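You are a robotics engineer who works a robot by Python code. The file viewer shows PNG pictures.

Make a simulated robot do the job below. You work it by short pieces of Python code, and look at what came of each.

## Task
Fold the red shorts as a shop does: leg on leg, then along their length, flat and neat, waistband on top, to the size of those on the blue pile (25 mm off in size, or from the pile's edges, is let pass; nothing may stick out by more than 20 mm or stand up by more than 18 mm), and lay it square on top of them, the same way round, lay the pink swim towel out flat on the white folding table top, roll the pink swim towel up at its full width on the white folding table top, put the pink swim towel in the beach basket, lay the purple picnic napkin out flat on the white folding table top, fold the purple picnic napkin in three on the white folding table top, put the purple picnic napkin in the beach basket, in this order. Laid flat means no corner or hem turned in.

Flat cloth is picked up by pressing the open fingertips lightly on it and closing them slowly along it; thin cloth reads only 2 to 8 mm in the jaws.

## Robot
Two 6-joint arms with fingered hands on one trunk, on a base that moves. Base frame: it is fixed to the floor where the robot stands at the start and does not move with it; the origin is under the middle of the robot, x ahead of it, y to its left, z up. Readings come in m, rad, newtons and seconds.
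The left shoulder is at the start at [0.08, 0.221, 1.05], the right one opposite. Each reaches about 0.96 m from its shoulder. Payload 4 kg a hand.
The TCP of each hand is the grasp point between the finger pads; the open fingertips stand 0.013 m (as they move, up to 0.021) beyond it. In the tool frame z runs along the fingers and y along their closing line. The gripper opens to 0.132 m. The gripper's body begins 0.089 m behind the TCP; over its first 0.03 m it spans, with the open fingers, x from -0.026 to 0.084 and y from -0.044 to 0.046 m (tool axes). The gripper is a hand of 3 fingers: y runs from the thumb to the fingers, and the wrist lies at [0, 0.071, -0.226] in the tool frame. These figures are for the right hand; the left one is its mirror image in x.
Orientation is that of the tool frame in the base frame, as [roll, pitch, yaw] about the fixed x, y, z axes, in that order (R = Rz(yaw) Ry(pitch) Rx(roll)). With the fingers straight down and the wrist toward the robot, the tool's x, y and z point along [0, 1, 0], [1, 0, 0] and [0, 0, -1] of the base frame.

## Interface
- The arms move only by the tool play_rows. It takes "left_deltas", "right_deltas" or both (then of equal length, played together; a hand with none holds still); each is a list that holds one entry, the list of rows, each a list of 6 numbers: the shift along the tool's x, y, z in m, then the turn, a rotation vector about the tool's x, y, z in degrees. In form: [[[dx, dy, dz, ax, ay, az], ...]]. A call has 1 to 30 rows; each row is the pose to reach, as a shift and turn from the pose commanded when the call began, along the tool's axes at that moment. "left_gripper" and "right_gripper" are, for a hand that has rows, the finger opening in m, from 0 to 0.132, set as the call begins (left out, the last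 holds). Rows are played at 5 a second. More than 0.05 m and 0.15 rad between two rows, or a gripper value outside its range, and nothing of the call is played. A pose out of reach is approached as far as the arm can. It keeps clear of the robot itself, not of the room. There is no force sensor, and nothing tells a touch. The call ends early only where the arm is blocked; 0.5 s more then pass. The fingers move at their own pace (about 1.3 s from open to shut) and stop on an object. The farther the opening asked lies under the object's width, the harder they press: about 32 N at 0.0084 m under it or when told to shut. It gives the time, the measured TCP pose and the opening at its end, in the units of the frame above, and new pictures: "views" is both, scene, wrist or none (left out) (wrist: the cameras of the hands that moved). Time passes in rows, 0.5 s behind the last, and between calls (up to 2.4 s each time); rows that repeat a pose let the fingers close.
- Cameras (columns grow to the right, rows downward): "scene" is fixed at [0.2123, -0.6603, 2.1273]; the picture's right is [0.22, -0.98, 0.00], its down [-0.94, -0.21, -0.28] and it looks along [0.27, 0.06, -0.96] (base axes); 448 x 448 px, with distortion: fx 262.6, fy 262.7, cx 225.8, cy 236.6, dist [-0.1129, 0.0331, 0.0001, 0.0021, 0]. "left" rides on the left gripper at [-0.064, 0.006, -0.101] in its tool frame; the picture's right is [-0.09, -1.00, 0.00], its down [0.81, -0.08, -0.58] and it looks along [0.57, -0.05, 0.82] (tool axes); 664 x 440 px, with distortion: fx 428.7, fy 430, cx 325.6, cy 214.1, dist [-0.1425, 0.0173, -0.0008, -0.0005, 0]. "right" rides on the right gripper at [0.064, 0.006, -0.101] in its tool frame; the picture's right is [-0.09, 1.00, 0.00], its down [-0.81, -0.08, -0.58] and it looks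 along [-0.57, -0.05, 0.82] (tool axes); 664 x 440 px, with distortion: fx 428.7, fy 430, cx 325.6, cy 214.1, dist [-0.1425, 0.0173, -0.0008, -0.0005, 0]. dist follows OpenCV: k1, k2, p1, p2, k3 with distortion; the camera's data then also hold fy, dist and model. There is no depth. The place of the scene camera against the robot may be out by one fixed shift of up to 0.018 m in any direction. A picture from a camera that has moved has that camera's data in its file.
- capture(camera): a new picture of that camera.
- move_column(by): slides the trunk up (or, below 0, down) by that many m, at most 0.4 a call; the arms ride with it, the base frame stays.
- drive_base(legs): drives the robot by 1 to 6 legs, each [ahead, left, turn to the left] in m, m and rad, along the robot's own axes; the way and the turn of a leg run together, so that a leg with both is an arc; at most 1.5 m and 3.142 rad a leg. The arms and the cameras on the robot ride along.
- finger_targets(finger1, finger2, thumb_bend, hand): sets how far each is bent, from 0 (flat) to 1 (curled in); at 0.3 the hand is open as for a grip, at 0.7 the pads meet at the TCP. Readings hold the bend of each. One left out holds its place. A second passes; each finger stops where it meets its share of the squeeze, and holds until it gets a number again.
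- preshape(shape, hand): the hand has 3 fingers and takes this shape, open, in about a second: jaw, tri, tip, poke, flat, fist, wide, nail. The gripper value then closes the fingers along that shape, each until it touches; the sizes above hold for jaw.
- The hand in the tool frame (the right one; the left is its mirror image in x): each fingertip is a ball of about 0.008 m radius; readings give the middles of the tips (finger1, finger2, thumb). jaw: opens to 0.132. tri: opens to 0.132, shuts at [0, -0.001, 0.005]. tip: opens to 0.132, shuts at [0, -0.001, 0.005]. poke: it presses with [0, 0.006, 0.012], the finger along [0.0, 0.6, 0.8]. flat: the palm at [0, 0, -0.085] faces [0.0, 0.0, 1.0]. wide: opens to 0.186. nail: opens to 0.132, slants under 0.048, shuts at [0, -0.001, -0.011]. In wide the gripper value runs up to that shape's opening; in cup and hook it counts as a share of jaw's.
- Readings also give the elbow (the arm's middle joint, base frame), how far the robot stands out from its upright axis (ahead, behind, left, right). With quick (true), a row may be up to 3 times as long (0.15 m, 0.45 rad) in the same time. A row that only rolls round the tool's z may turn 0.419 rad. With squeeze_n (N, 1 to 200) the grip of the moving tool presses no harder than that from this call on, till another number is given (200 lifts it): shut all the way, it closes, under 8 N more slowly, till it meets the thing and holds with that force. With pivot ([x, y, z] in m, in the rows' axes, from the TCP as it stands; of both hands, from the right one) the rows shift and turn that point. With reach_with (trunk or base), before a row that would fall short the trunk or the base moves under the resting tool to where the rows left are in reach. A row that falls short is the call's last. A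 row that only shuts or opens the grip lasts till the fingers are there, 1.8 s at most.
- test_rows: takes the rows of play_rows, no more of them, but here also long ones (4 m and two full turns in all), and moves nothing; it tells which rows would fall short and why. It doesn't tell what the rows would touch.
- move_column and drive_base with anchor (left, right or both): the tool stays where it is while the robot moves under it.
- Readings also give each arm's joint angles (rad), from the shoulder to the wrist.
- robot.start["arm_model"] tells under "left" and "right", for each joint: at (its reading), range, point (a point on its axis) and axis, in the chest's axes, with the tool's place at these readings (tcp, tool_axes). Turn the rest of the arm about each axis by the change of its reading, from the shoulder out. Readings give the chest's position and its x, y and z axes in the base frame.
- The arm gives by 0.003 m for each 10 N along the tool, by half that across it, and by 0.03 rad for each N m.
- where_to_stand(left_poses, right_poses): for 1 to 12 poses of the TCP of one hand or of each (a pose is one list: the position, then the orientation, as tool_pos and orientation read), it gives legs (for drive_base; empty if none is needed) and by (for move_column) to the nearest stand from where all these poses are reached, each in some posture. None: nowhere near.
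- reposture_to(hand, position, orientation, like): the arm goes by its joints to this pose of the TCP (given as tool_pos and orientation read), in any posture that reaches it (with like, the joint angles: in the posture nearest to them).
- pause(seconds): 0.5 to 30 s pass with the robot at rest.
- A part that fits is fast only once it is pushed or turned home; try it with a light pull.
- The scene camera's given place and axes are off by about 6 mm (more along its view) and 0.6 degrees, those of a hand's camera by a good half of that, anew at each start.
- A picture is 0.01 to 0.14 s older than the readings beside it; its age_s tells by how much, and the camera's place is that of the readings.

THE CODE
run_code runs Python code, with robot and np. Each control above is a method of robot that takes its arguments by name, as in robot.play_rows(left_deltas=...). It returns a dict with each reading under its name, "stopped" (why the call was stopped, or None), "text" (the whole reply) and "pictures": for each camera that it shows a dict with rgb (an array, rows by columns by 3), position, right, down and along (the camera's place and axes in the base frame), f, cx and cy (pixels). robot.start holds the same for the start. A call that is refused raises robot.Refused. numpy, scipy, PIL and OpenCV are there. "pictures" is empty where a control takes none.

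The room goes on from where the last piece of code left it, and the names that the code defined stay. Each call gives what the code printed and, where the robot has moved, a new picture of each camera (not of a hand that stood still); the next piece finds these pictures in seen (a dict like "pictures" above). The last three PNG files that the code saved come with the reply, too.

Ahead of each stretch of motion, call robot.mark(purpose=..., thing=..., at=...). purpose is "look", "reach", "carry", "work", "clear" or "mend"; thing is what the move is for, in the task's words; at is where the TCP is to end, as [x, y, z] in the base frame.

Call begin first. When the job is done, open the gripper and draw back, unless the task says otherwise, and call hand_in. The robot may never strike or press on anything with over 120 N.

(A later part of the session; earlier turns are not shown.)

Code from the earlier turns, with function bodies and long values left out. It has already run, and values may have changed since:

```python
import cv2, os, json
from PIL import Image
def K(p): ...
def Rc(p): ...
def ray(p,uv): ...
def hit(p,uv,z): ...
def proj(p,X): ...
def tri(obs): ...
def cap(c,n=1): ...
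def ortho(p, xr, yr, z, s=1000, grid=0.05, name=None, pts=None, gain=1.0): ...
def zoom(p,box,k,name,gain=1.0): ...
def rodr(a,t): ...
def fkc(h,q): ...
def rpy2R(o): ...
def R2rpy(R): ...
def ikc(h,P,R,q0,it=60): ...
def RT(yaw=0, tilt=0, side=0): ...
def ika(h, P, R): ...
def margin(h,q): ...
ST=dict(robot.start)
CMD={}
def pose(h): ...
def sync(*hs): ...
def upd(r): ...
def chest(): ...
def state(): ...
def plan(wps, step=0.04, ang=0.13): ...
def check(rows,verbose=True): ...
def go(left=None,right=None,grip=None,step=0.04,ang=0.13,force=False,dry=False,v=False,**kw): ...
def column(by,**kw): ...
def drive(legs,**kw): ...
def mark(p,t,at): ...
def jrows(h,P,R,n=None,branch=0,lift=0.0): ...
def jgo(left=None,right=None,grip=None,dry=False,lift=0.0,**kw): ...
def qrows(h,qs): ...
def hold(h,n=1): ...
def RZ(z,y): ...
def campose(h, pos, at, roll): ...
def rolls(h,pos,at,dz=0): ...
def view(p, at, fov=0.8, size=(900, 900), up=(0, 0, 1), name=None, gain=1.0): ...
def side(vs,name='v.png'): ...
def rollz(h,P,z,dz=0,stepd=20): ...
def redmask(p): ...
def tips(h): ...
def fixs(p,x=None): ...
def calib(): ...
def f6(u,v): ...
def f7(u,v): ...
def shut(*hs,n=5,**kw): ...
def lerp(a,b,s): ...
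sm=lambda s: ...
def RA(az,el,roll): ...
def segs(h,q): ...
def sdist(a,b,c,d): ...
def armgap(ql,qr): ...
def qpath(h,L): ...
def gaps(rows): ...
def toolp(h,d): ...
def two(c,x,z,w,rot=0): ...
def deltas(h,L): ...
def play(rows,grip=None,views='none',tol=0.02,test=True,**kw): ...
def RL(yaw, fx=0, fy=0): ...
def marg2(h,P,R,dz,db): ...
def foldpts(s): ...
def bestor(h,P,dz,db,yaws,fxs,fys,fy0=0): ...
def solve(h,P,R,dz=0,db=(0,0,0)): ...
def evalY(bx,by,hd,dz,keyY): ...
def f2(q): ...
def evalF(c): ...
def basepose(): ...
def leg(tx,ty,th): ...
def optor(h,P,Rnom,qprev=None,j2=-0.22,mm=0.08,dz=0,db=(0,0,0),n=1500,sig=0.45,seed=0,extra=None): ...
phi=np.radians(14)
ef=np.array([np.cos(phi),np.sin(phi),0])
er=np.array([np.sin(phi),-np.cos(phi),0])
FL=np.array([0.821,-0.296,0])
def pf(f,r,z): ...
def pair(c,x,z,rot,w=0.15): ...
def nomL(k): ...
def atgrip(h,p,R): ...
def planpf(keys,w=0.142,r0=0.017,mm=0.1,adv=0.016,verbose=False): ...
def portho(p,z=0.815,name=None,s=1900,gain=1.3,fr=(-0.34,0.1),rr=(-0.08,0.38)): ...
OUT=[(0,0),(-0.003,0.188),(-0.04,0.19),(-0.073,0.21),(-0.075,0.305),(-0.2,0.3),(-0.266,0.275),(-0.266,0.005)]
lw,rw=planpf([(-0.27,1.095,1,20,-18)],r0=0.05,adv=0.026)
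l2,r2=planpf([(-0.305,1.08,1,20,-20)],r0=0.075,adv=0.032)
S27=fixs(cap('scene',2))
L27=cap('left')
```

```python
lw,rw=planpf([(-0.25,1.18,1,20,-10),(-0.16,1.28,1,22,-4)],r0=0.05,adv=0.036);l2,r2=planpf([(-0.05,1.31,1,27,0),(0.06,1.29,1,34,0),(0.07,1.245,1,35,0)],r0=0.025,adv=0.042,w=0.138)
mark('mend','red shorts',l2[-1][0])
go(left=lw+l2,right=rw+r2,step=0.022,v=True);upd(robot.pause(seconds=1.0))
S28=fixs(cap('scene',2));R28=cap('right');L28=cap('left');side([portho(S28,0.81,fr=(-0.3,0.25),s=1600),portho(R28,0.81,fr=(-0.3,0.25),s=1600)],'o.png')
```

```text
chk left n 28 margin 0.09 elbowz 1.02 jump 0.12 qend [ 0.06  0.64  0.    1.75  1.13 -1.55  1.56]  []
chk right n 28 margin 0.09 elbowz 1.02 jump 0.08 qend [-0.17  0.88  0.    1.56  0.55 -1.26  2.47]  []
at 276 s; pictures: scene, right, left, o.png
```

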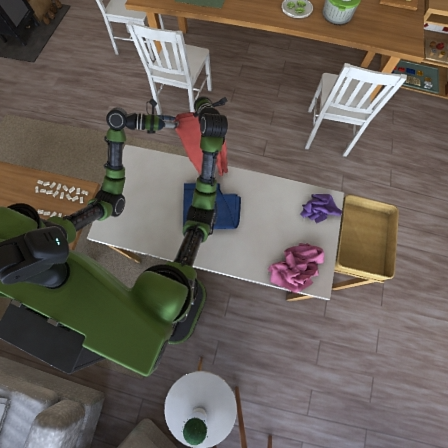

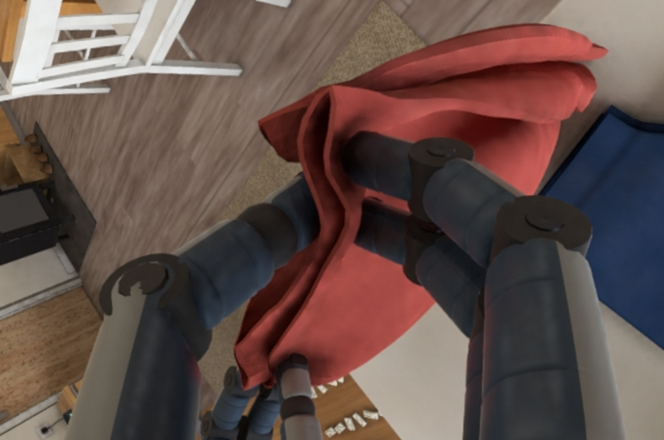

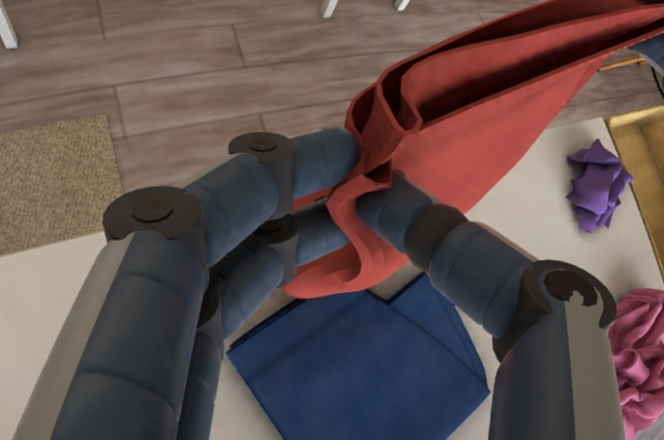

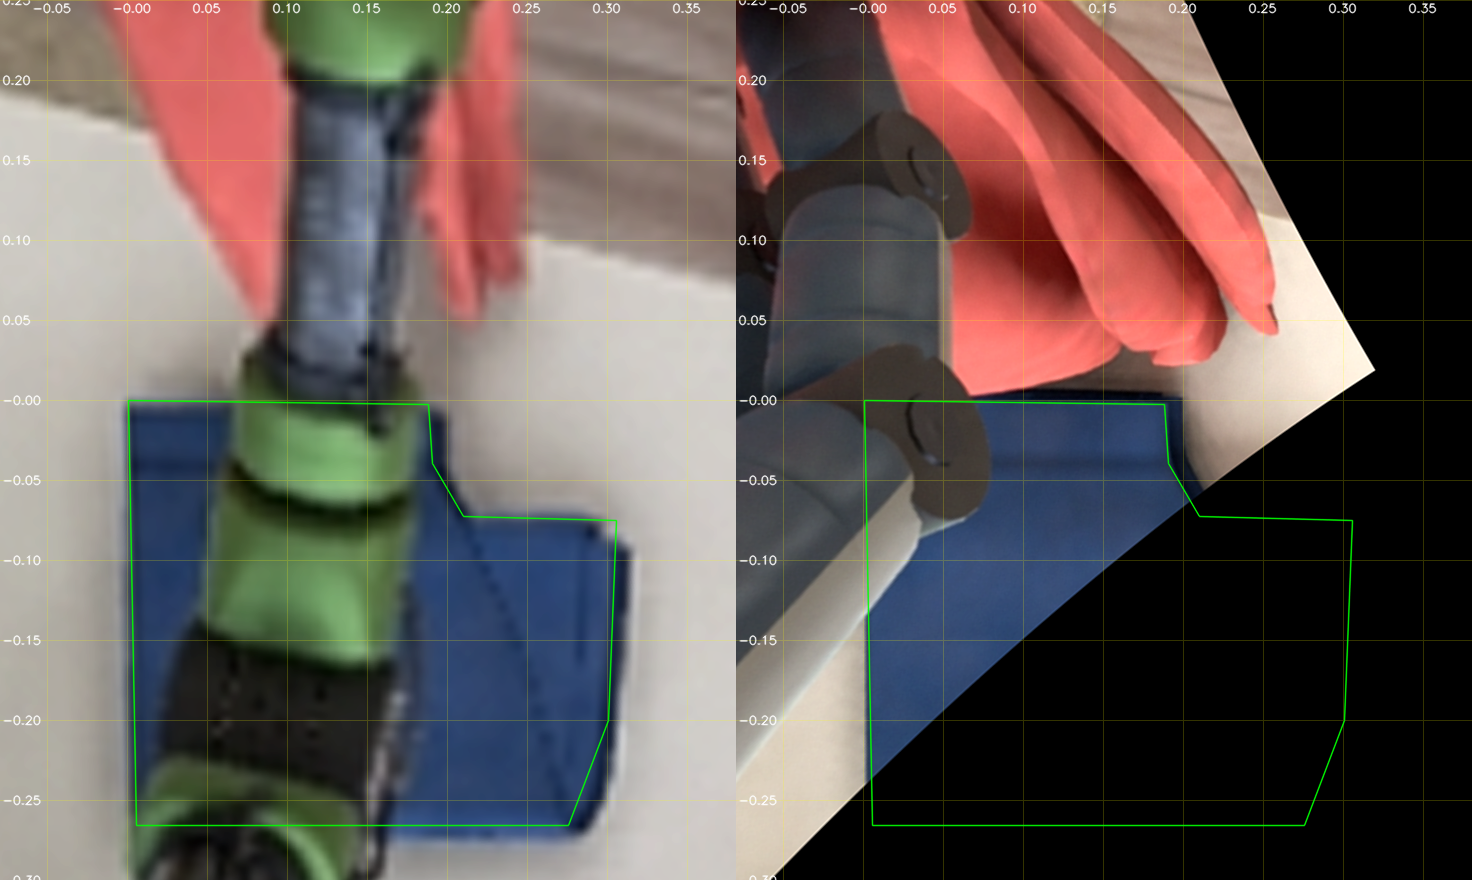

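```python
def planw(keys,head,w=0.142,adv=0.016,mm=0.09,verbose=False):
    # keys: (x,y,z,k,fx,ta) centre of the two grips
    hh=np.radians(head);e1=np.array([np.cos(hh),np.sin(hh),0]);e2=np.array([np.sin(hh),-np.cos(hh),0])
    lw=[];rw=[];ql=np.array(ST['left_joint angles']);qr=np.array(ST['right_joint angles'])
    for x,y,z,k,fx,ta in keys:
        t=np.radians(ta);d=adv/2*(e1*np.sin(t)+np.array([0,0,np.cos(t)]))+e2*w/2;c=np.array([x,y,z]);a,b=c-d,c+d
        Rl_,ql,dl=optor('left',a,rodr([0,0,1],hh)@nomL(k),ql,n=400,mm=mm);Rr_,qr,dr=optor('right',b,RL(-149+head,fx,10*k),qr,n=400,mm=mm)
        lw.append(atgrip('left',a,Rl_));rw.append(atgrip('right',b,Rr_))
        if verbose: print(ql.round(2),round(dl),'|',qr.round(2),round(dr),round(armgap(ql,qr),2))
    return lw,rw
keys=[(0.94,-0.40,1.275,1,36,0),(0.945,-0.447,1.27,1,36,0),(0.945,-0.447,1.235,1,36,0),(0.81,-0.449,1.20,1,28,-8),(0.69,-0.451,1.145,1,22,-14),(0.61,-0.453,1.105,1,20,-16),(0.545,-0.454,1.10,1,20,-16),(0.49,-0.455,1.10,1,20,-16)]
lw,rw=planw(keys,1,verbose=True)
go(left=lw[:3],right=rw[:3],step=0.012,v=True);upd(robot.pause(seconds=0.6));Ra=cap('right')
mark('work','red shorts',lw[-1][0])
go(left=lw[3:7],right=rw[3:7],step=0.016,v=True)
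S28=fixs(cap('scene',2));R28=cap('right');L28=cap('left');side([portho(S28),portho(L28)],'o.png');Image.fromarray(Ra['rgb']).save('r.png')
```

```text
[ 0.05  0.88  0.    1.4   1.27 -1.66  1.4 ] 0 | [-0.12  0.88  0.    1.57  0.46 -1.18  2.66] 0 0.08
[-0.03  0.91  0.    1.34  1.22 -1.59  1.38] 0 | [-0.04  0.89  0.    1.54  0.55 -1.19  2.6 ] 0 0.08
[-0.03  0.85  0.    1.33  1.22 -1.57  1.32] 0 | [-0.04  0.82  0.    1.54  0.56 -1.13  2.56] 0 0.08
[-0.08  0.51  0.    1.87  1.19 -1.6   1.53] 0 | [ 0.    0.59  0.    1.98  0.56 -1.46  2.71] 0 0.08
[-0.17  0.17  0.    2.21  1.13 -1.55  1.55] 0 | [ 0.06  0.33  0.    2.3   0.62 -1.63  2.75] 0 0.08
[-0.26 -0.08  0.    2.37  1.07 -1.44  1.5 ] 0 | [ 0.14  0.12  0.    2.48  0.7  -1.68  2.72] 2 0.08
[-0.32 -0.22  0.    2.48  1.09 -1.43  1.48] 4 | [ 0.3   0.13  0.    2.47  1.01 -1.91  2.84] 18 0.08
[-0.29 -0.21  0.    2.48  1.3  -1.6   1.57] 19 | [ 0.52  0.02  0.    2.47  1.36 -1.91  2.89] 30 0.08
chk left n 13 margin 0.34 elbowz 1.13 jump 0.07 qend [-0.01  0.86  0.    1.32  1.23 -1.58  1.32]  []
chk right n 13 margin 0.33 elbowz 1.17 jump 0.03 qend [-0.04  0.84  0.    1.53  0.55 -1.14  2.57]  []
chk left n 29 margin 0.09 elbowz 1.02 jump 0.07 qend [-0.3  -0.22  0.    2.48  1.11 -1.45  1.47]  []
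chk right n 29 margin 0.09 elbowz 1.03 jump 0.06 qend [ 0.28  0.16  0.    2.47  1.01 -1.91  2.86]  []
at 290 s; pictures: scene, right, left, o.png, r.png
```

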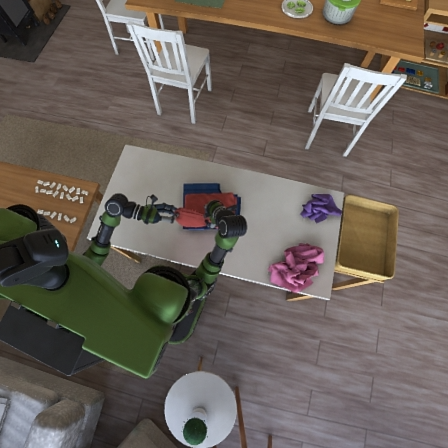

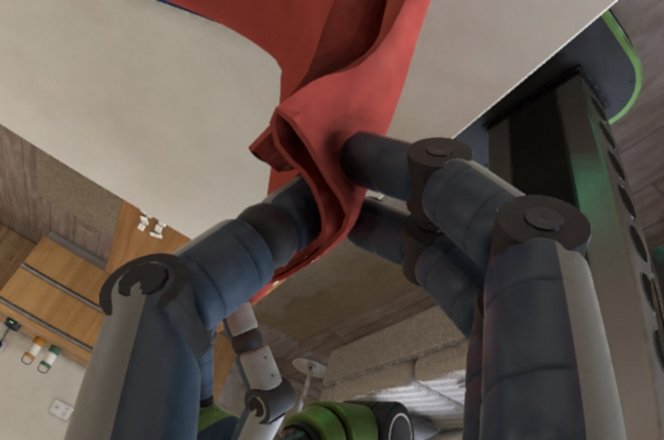

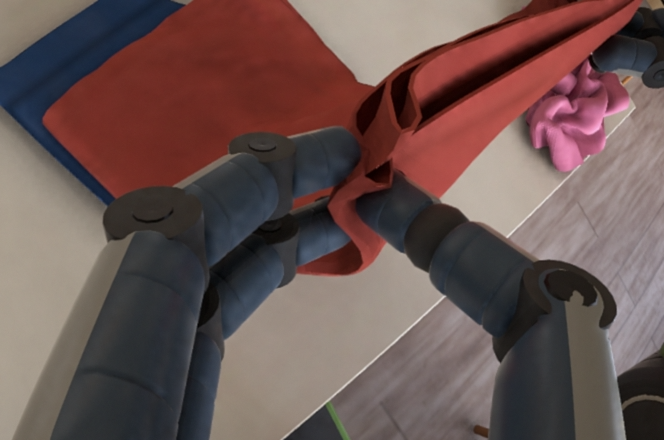

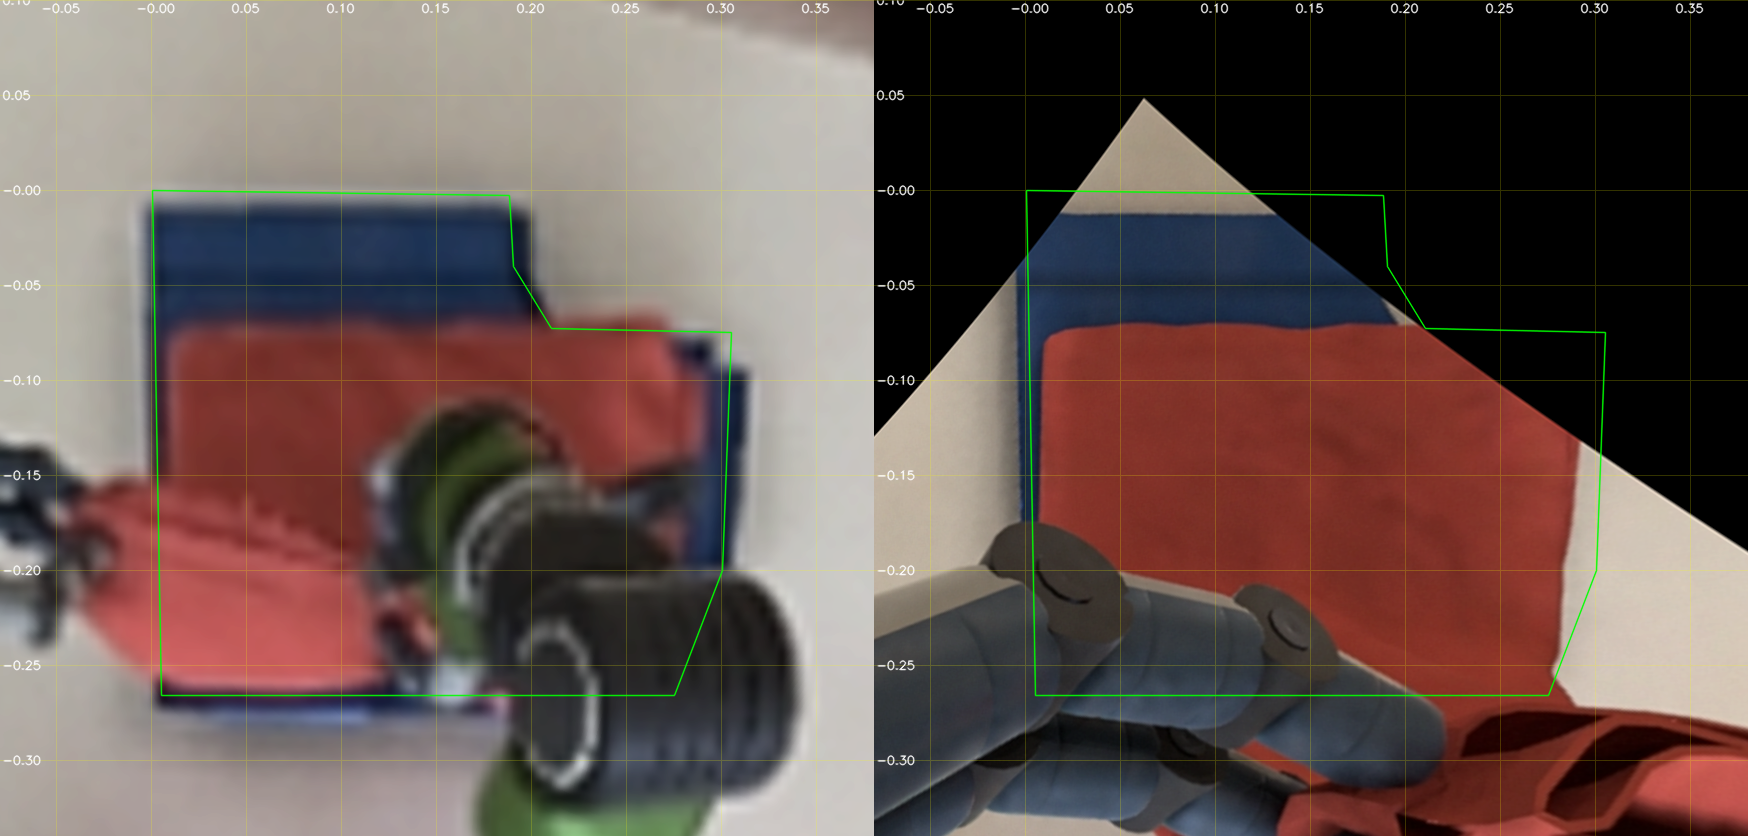

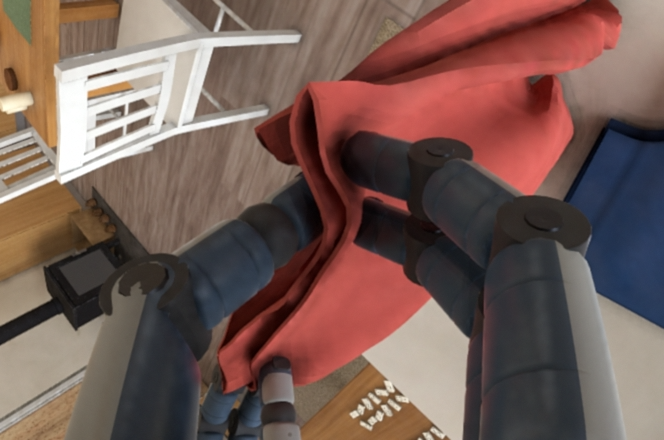

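```python
zoom(L28,(0,0,380,230),4,'l.png',1.5);zoom(S28,(178,175,250,235),15,'s.png',1.5);zoom(R28,(140,0,440,130),4,'r.png',1.4)
```

```text
at 290 s; pictures: l.png, s.png, r.png
```

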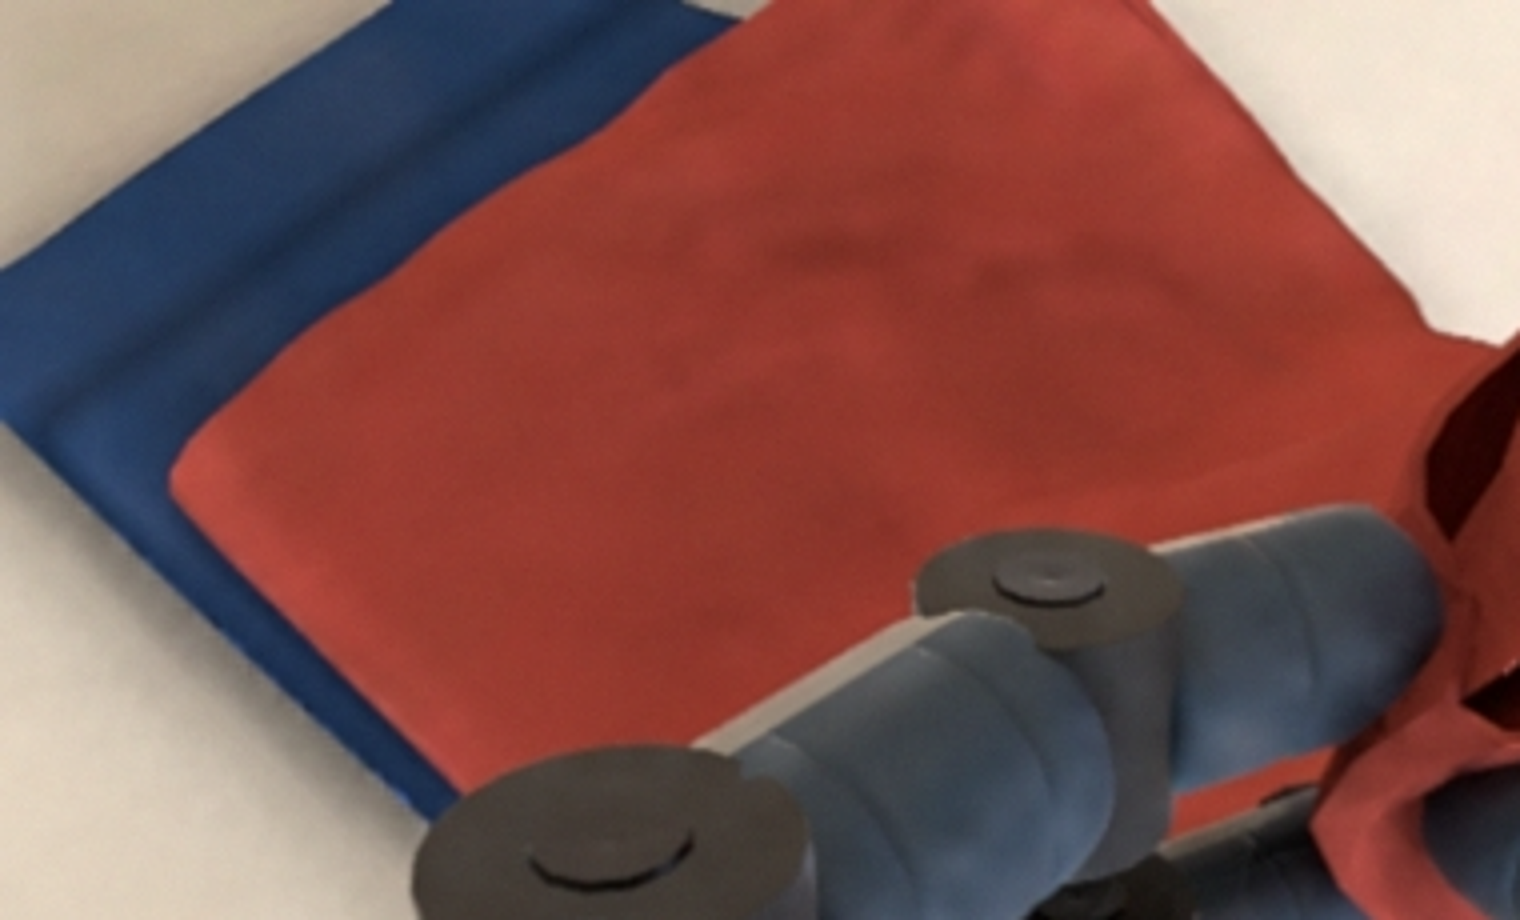

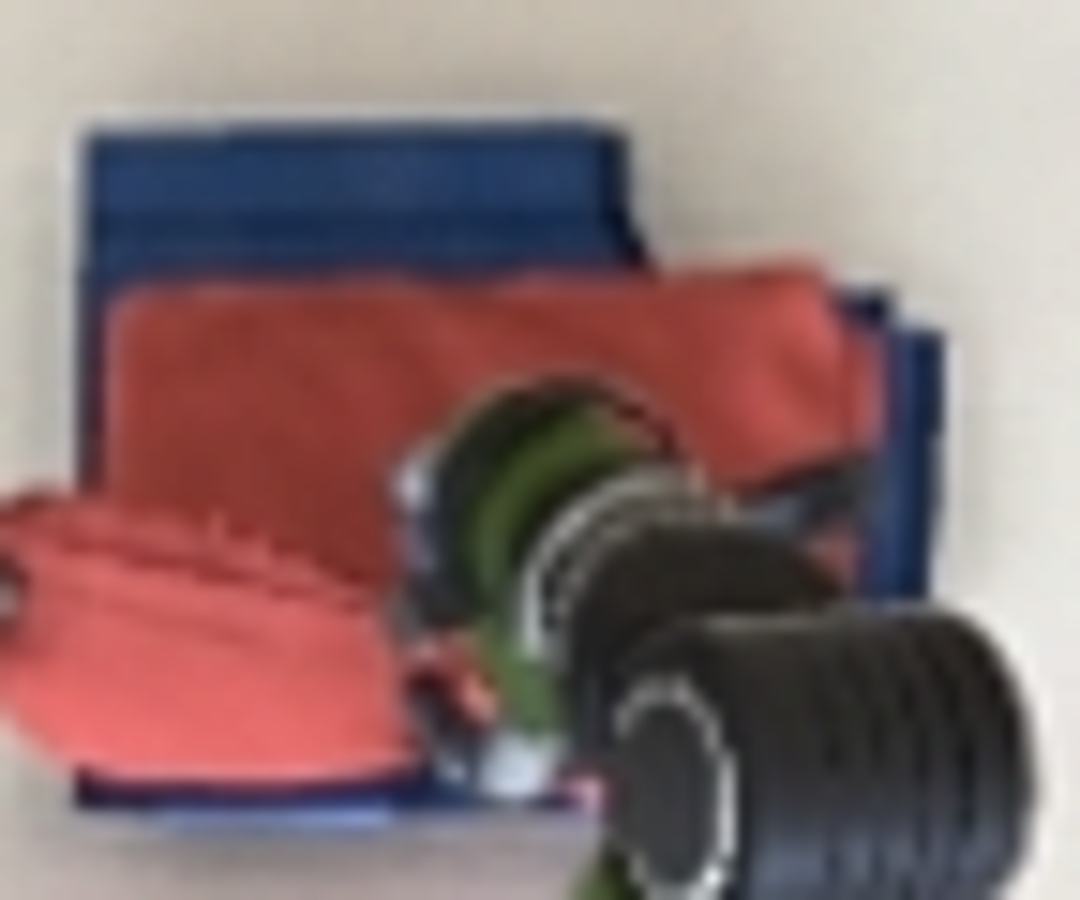

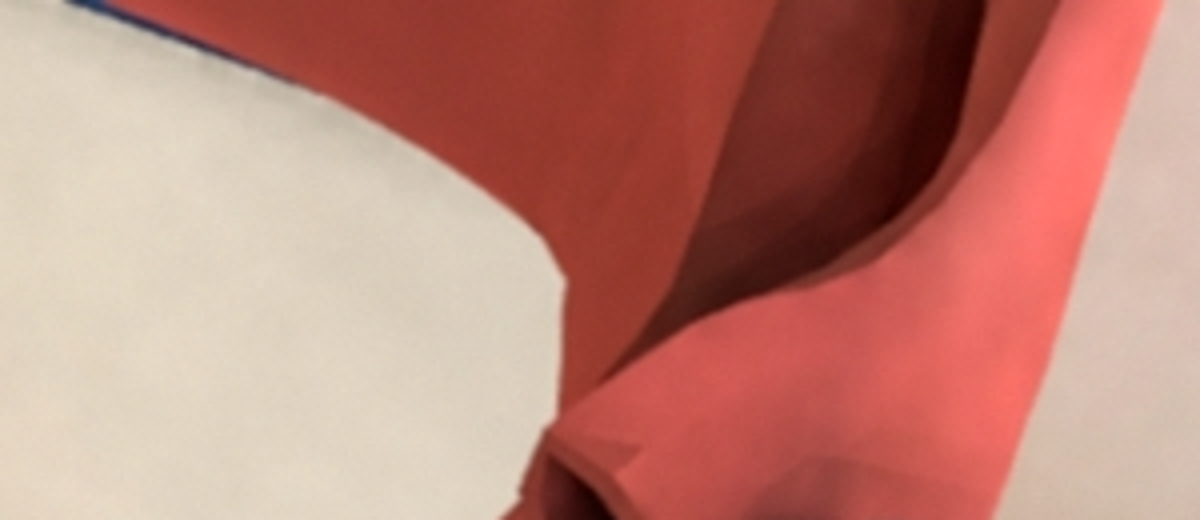

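```python
lw=[];rw=[]
for f,r,z,k,fx,ta,head,adv in ((-0.312,0.086,1.06,1,20,-10,4,0.012),(-0.29,0.087,1.035,1,20,0,8,0.008),(-0.24,0.088,1.025,0.95,16,15,12,0.005),(-0.18,0.088,0.998,0.8,12,35,14,0.003),(-0.12,0.088,0.945,0.55,7,55,14,0.003),(-0.075,0.088,0.88,0.35,2,75,14,0.003),(-0.06,0.088,0.852,0.3,0,85,14,0.003)):
    c=pf(f,r,z);a,b=planw([(c[0],c[1],c[2],k,fx,ta)],head,adv=adv,verbose=True);lw+=a;rw+=b
mark('work','red shorts',lw[-1][0])
go(left=lw,right=rw,step=0.016,ang=0.1,v=True);state()
S29=fixs(cap('scene',2));R29=cap('right');L29=cap('left');side([portho(S29,0.825),portho(L29,0.825)],'o.png')
```

```text
[-0.41 -0.22  0.    2.44  0.94 -1.43  1.6 ] 10 | [ 0.28 -0.01  0.    2.48  0.93 -1.77  2.63] 12 0.08
[-0.39 -0.22  0.    2.38  0.93 -1.38  1.61] 12 | [ 0.18 -0.14  0.    2.47  0.78 -1.52  2.42] 0 0.08
[-0.34 -0.22  0.    2.32  0.91 -1.25  1.56] 6 | [ 0.09  0.03  0.    2.29  0.73 -1.55  2.43] 0 0.08
[-0.3  -0.14  0.    2.19  0.82 -1.18  1.65] 0 | [ 0.    0.17  0.    2.04  0.67 -1.51  2.4 ] 0 0.08
[-0.24  0.04  0.    1.94  0.74 -1.24  1.82] 0 | [-0.07  0.3   0.    1.72  0.59 -1.4   2.36] 0 0.08
[-0.21  0.18  0.    1.64  0.71 -1.21  1.89] 0 | [-0.11  0.43  0.    1.35  0.56 -1.26  2.29] 0 0.06
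[-0.2   0.23  0.    1.5   0.71 -1.18  1.87] 0 | [-0.12  0.5   0.    1.17  0.56 -1.19  2.25] 0 0.06
chk left n 30 margin 0.10 elbowz 1.02 jump 0.06 qend [-0.18  0.22  0.    1.52  0.71 -1.19  1.86]  []
chk right n 30 margin 0.09 elbowz 1.01 jump 0.09 qend [-0.13  0.51  0.    1.16  0.56 -1.19  2.26]  []
left [ 0.765  -0.3207  0.8541] err [ 0.001  -0.0006  0.0003] rot err 0.6 w 0.0052 q [-0.18  0.2   0.    1.52  0.72 -1.18  1.85]
right [ 0.8067 -0.4578  0.8577] err [-0.0009  0.0019  0.0013] rot err 0.4 w 0.004 q [-0.14  0.49  0.    1.18  0.55 -1.19  2.26]
base [0.1577, -0.2584, -0.154] chest [0.1567, -0.2871, 1.4016] t 296.7
at 297 s; pictures: scene, right, left, o.png
```

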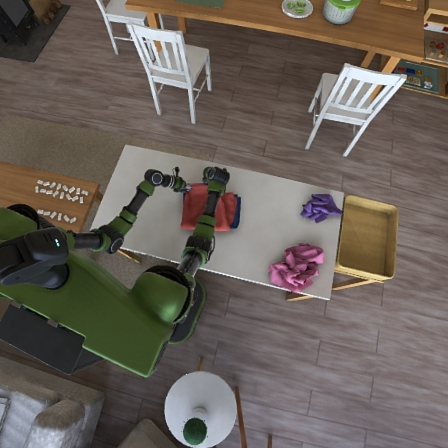

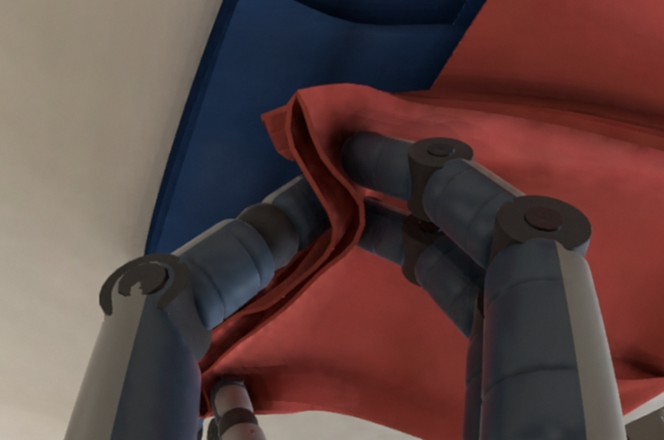

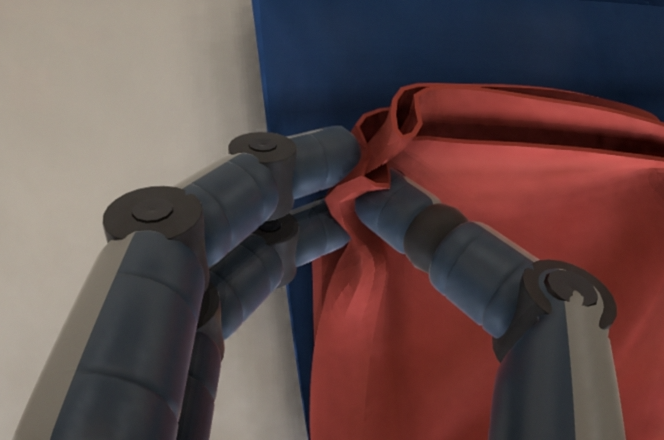

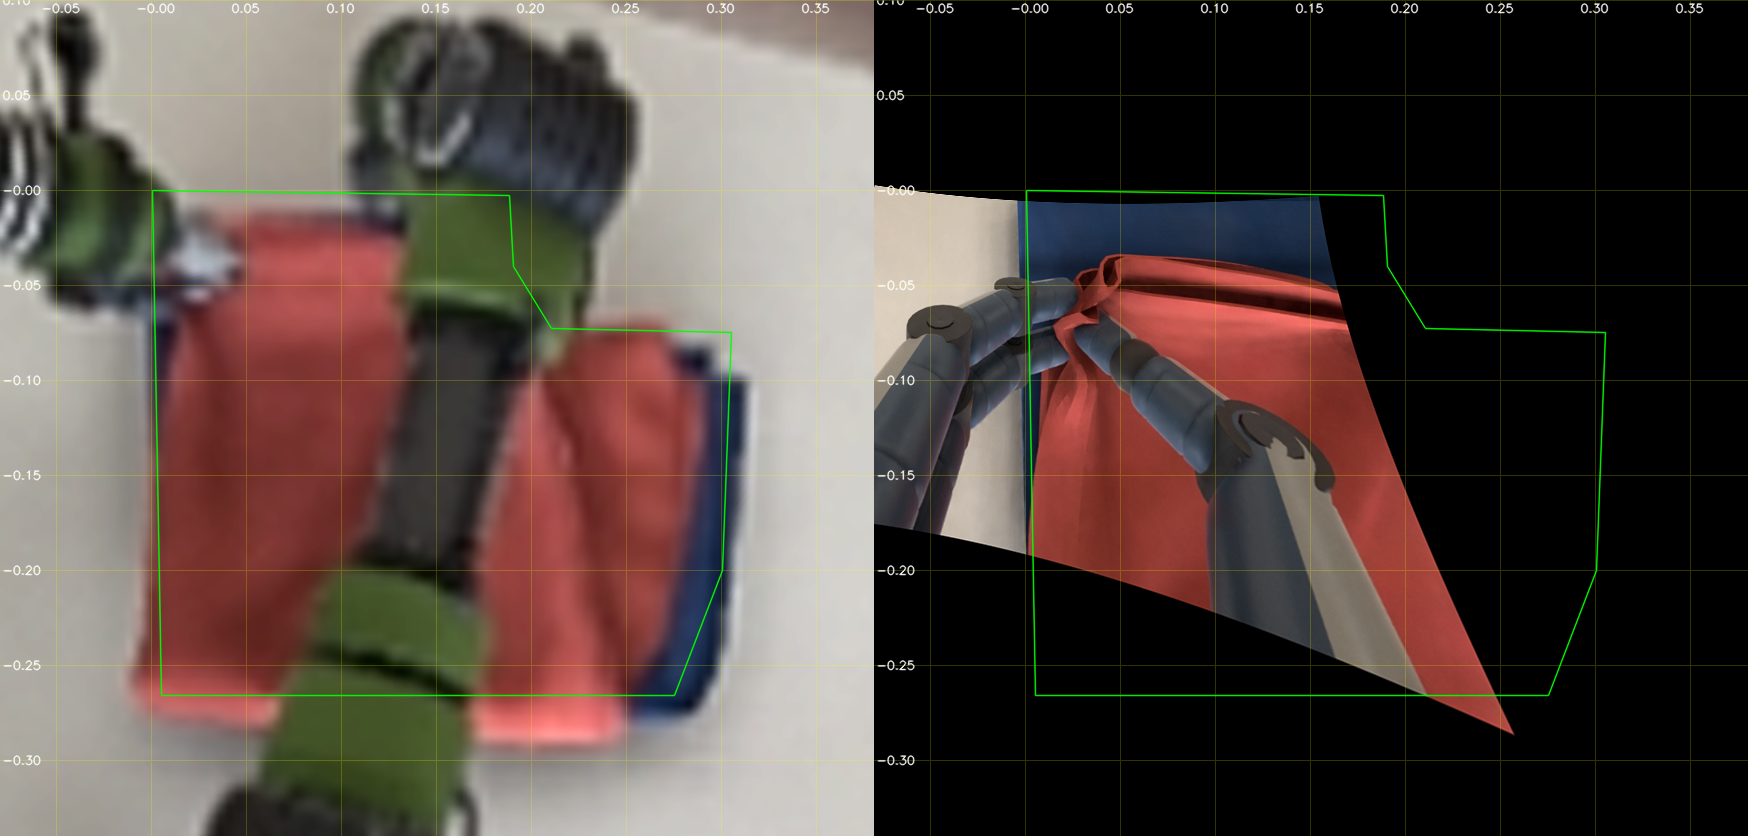

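```python
Rl=CMD['left'][1];Rr=CMD['right'][1]
a=atgrip('left',pf(-0.047,0.019,0.835),Rl);b=atgrip('right',pf(-0.038,0.163,0.838),Rr)
go(left=[a],right=[b],step=0.007)
Ra=cap('right');La=cap('left');side([La,Ra])
mark('clear','red shorts',a[0]+[0,0,0.2])
Pl,Pr=a[0],b[0];up=np.array([0,0,1.])
play({'left':[(Pl,Rl),(Pl+up*0.001-er*0.002,Rl),(Pl+up*0.004-er*0.004,Rl)],'right':[(Pr,Rr),(Pr+up*0.001+ef*0.002,Rr),(Pr+up*0.004+ef*0.005,Rr)]},grip={'left':0.034,'right':0.034})
go(left=[Pl+up*0.025-er*0.012,Pl+up*0.07-er*0.02],right=[Pr+up*0.025+ef*0.014,Pr+up*0.07+ef*0.02],step=0.014)
go(left=[([0.68,-0.17,1.04],RT(150))],right=[([0.72,-0.66,1.04],RT(-160))],grip={'left':0.132,'right':0.132},v=True)
S30=fixs(cap('scene',3));R30=cap('right',2);L30=cap('left',2);side([portho(S30,0.825,s=1300),portho(L30,0.825,s=1300),portho(R30,0.825,s=1300)],'o.png')
```

```text
chk left n 8 margin 0.09 elbowz 1.03 jump 0.16 qend [-0.01  0.17  0.    2.24  0.25 -1.73  2.91]  []
chk right n 8 margin 0.31 elbowz 1.07 jump 0.14 qend [ 0.21  0.46  0.    1.82  0.42 -1.7   2.61]  []
at 304 s; pictures: scene, right, left, v.png, o.png
```

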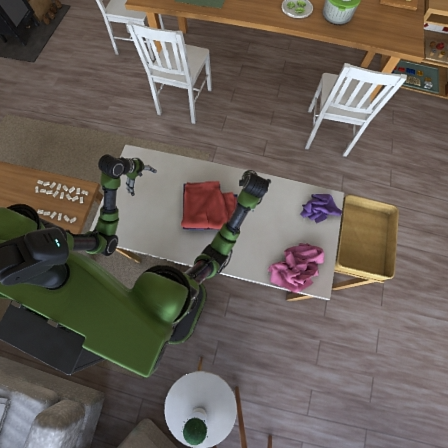

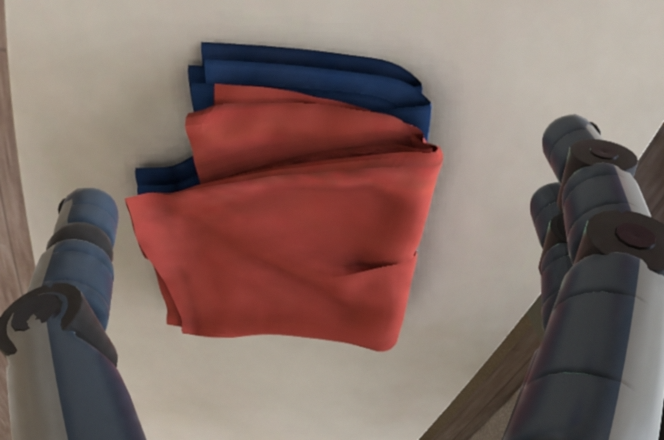

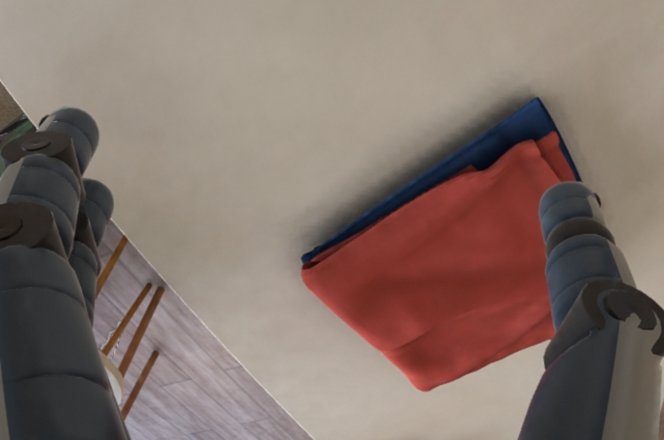

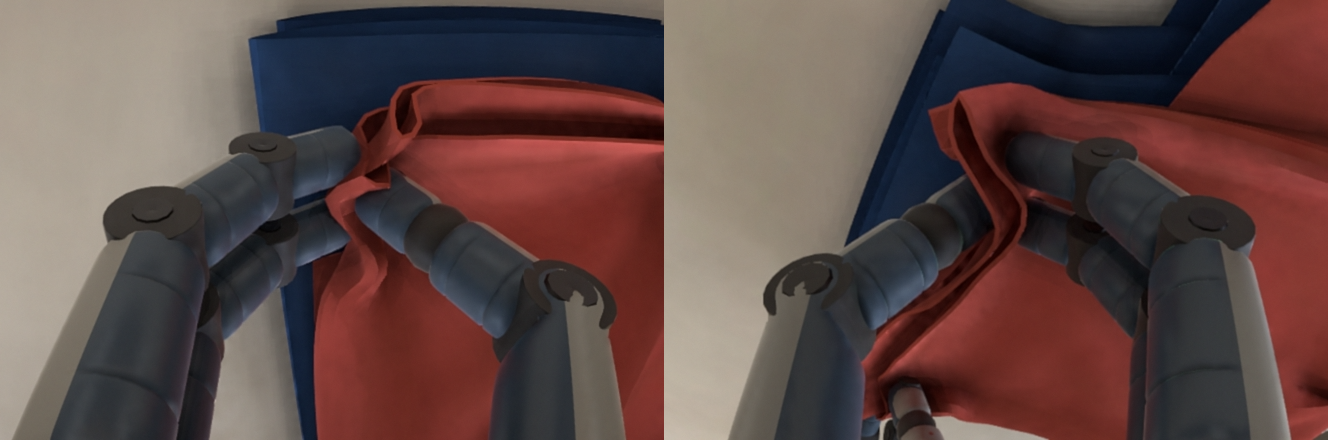

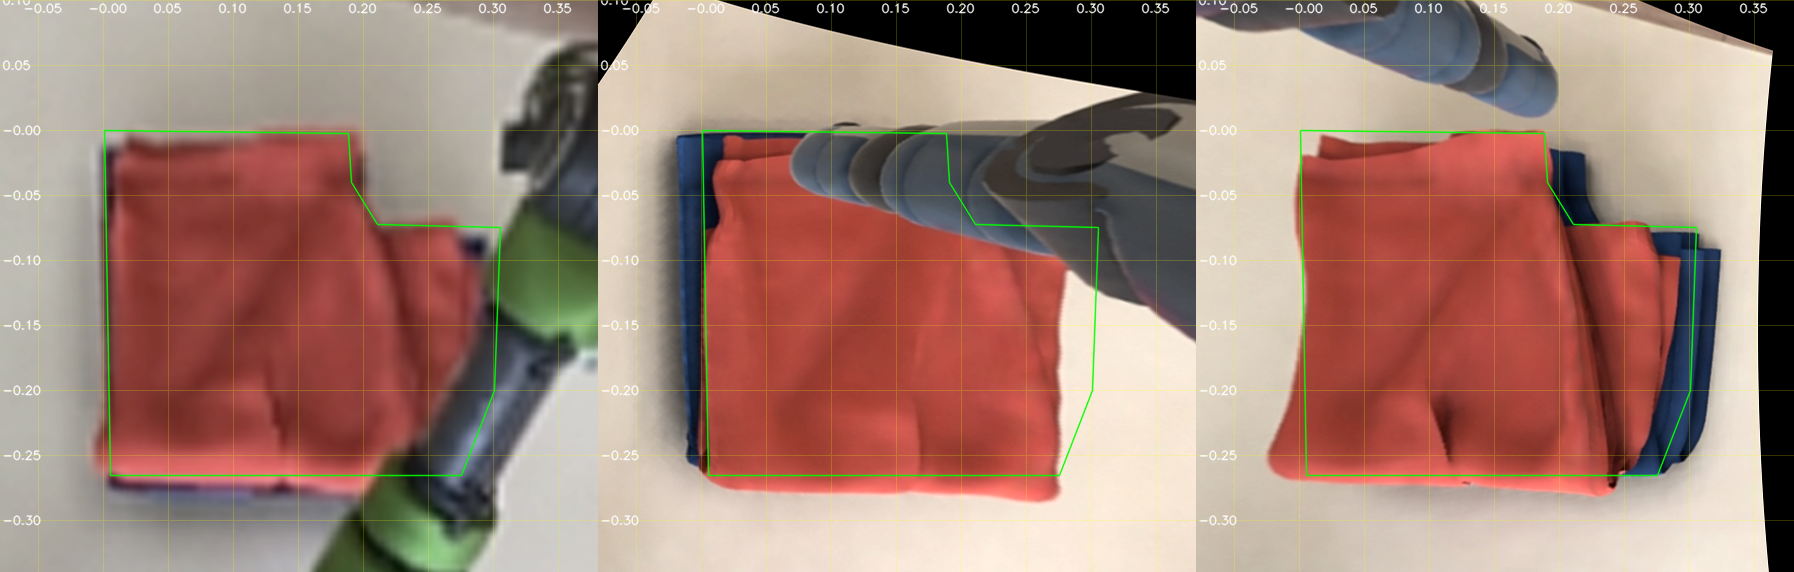

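```python
zoom(R30,(110,30,460,360),3.4,'r.png',1.35);zoom(L30,(290,85,600,400),3.4,'l.png',1.35)
def topf(X): d=np.array(X)-FL;return np.array([d@ef,d@er,X[2]]).round(4)
for nm,a,b in (('pleat nose',(384,353),(416,254)),('fold right',(424,391),(441,150)),('waist L outer',(531,140),(183,333)),('waist L inner',(556,131),(168,324))):
    X,e=tri([(L30,a),(R30,b)]);print(nm,topf(X),e)
```

```text
pleat nose [-0.266   0.1441  0.8443] [array([-1.2,  0.9]), array([-1.7, -0.7])]
fold right [-0.2729  0.2474  0.8413] [array([-0.9,  0.6]), array([-1.7, -0.6])]
waist L outer [-0.0247  0.0091  0.8312] [array([ 1.2, -0.3]), array([ 0.9, -0.1])]
waist L inner [-0.0051  0.0175  0.8262] [array([-1.4,  0.4]), array([-1. ,  0.1])]
at 304 s; pictures: r.png, l.png
```

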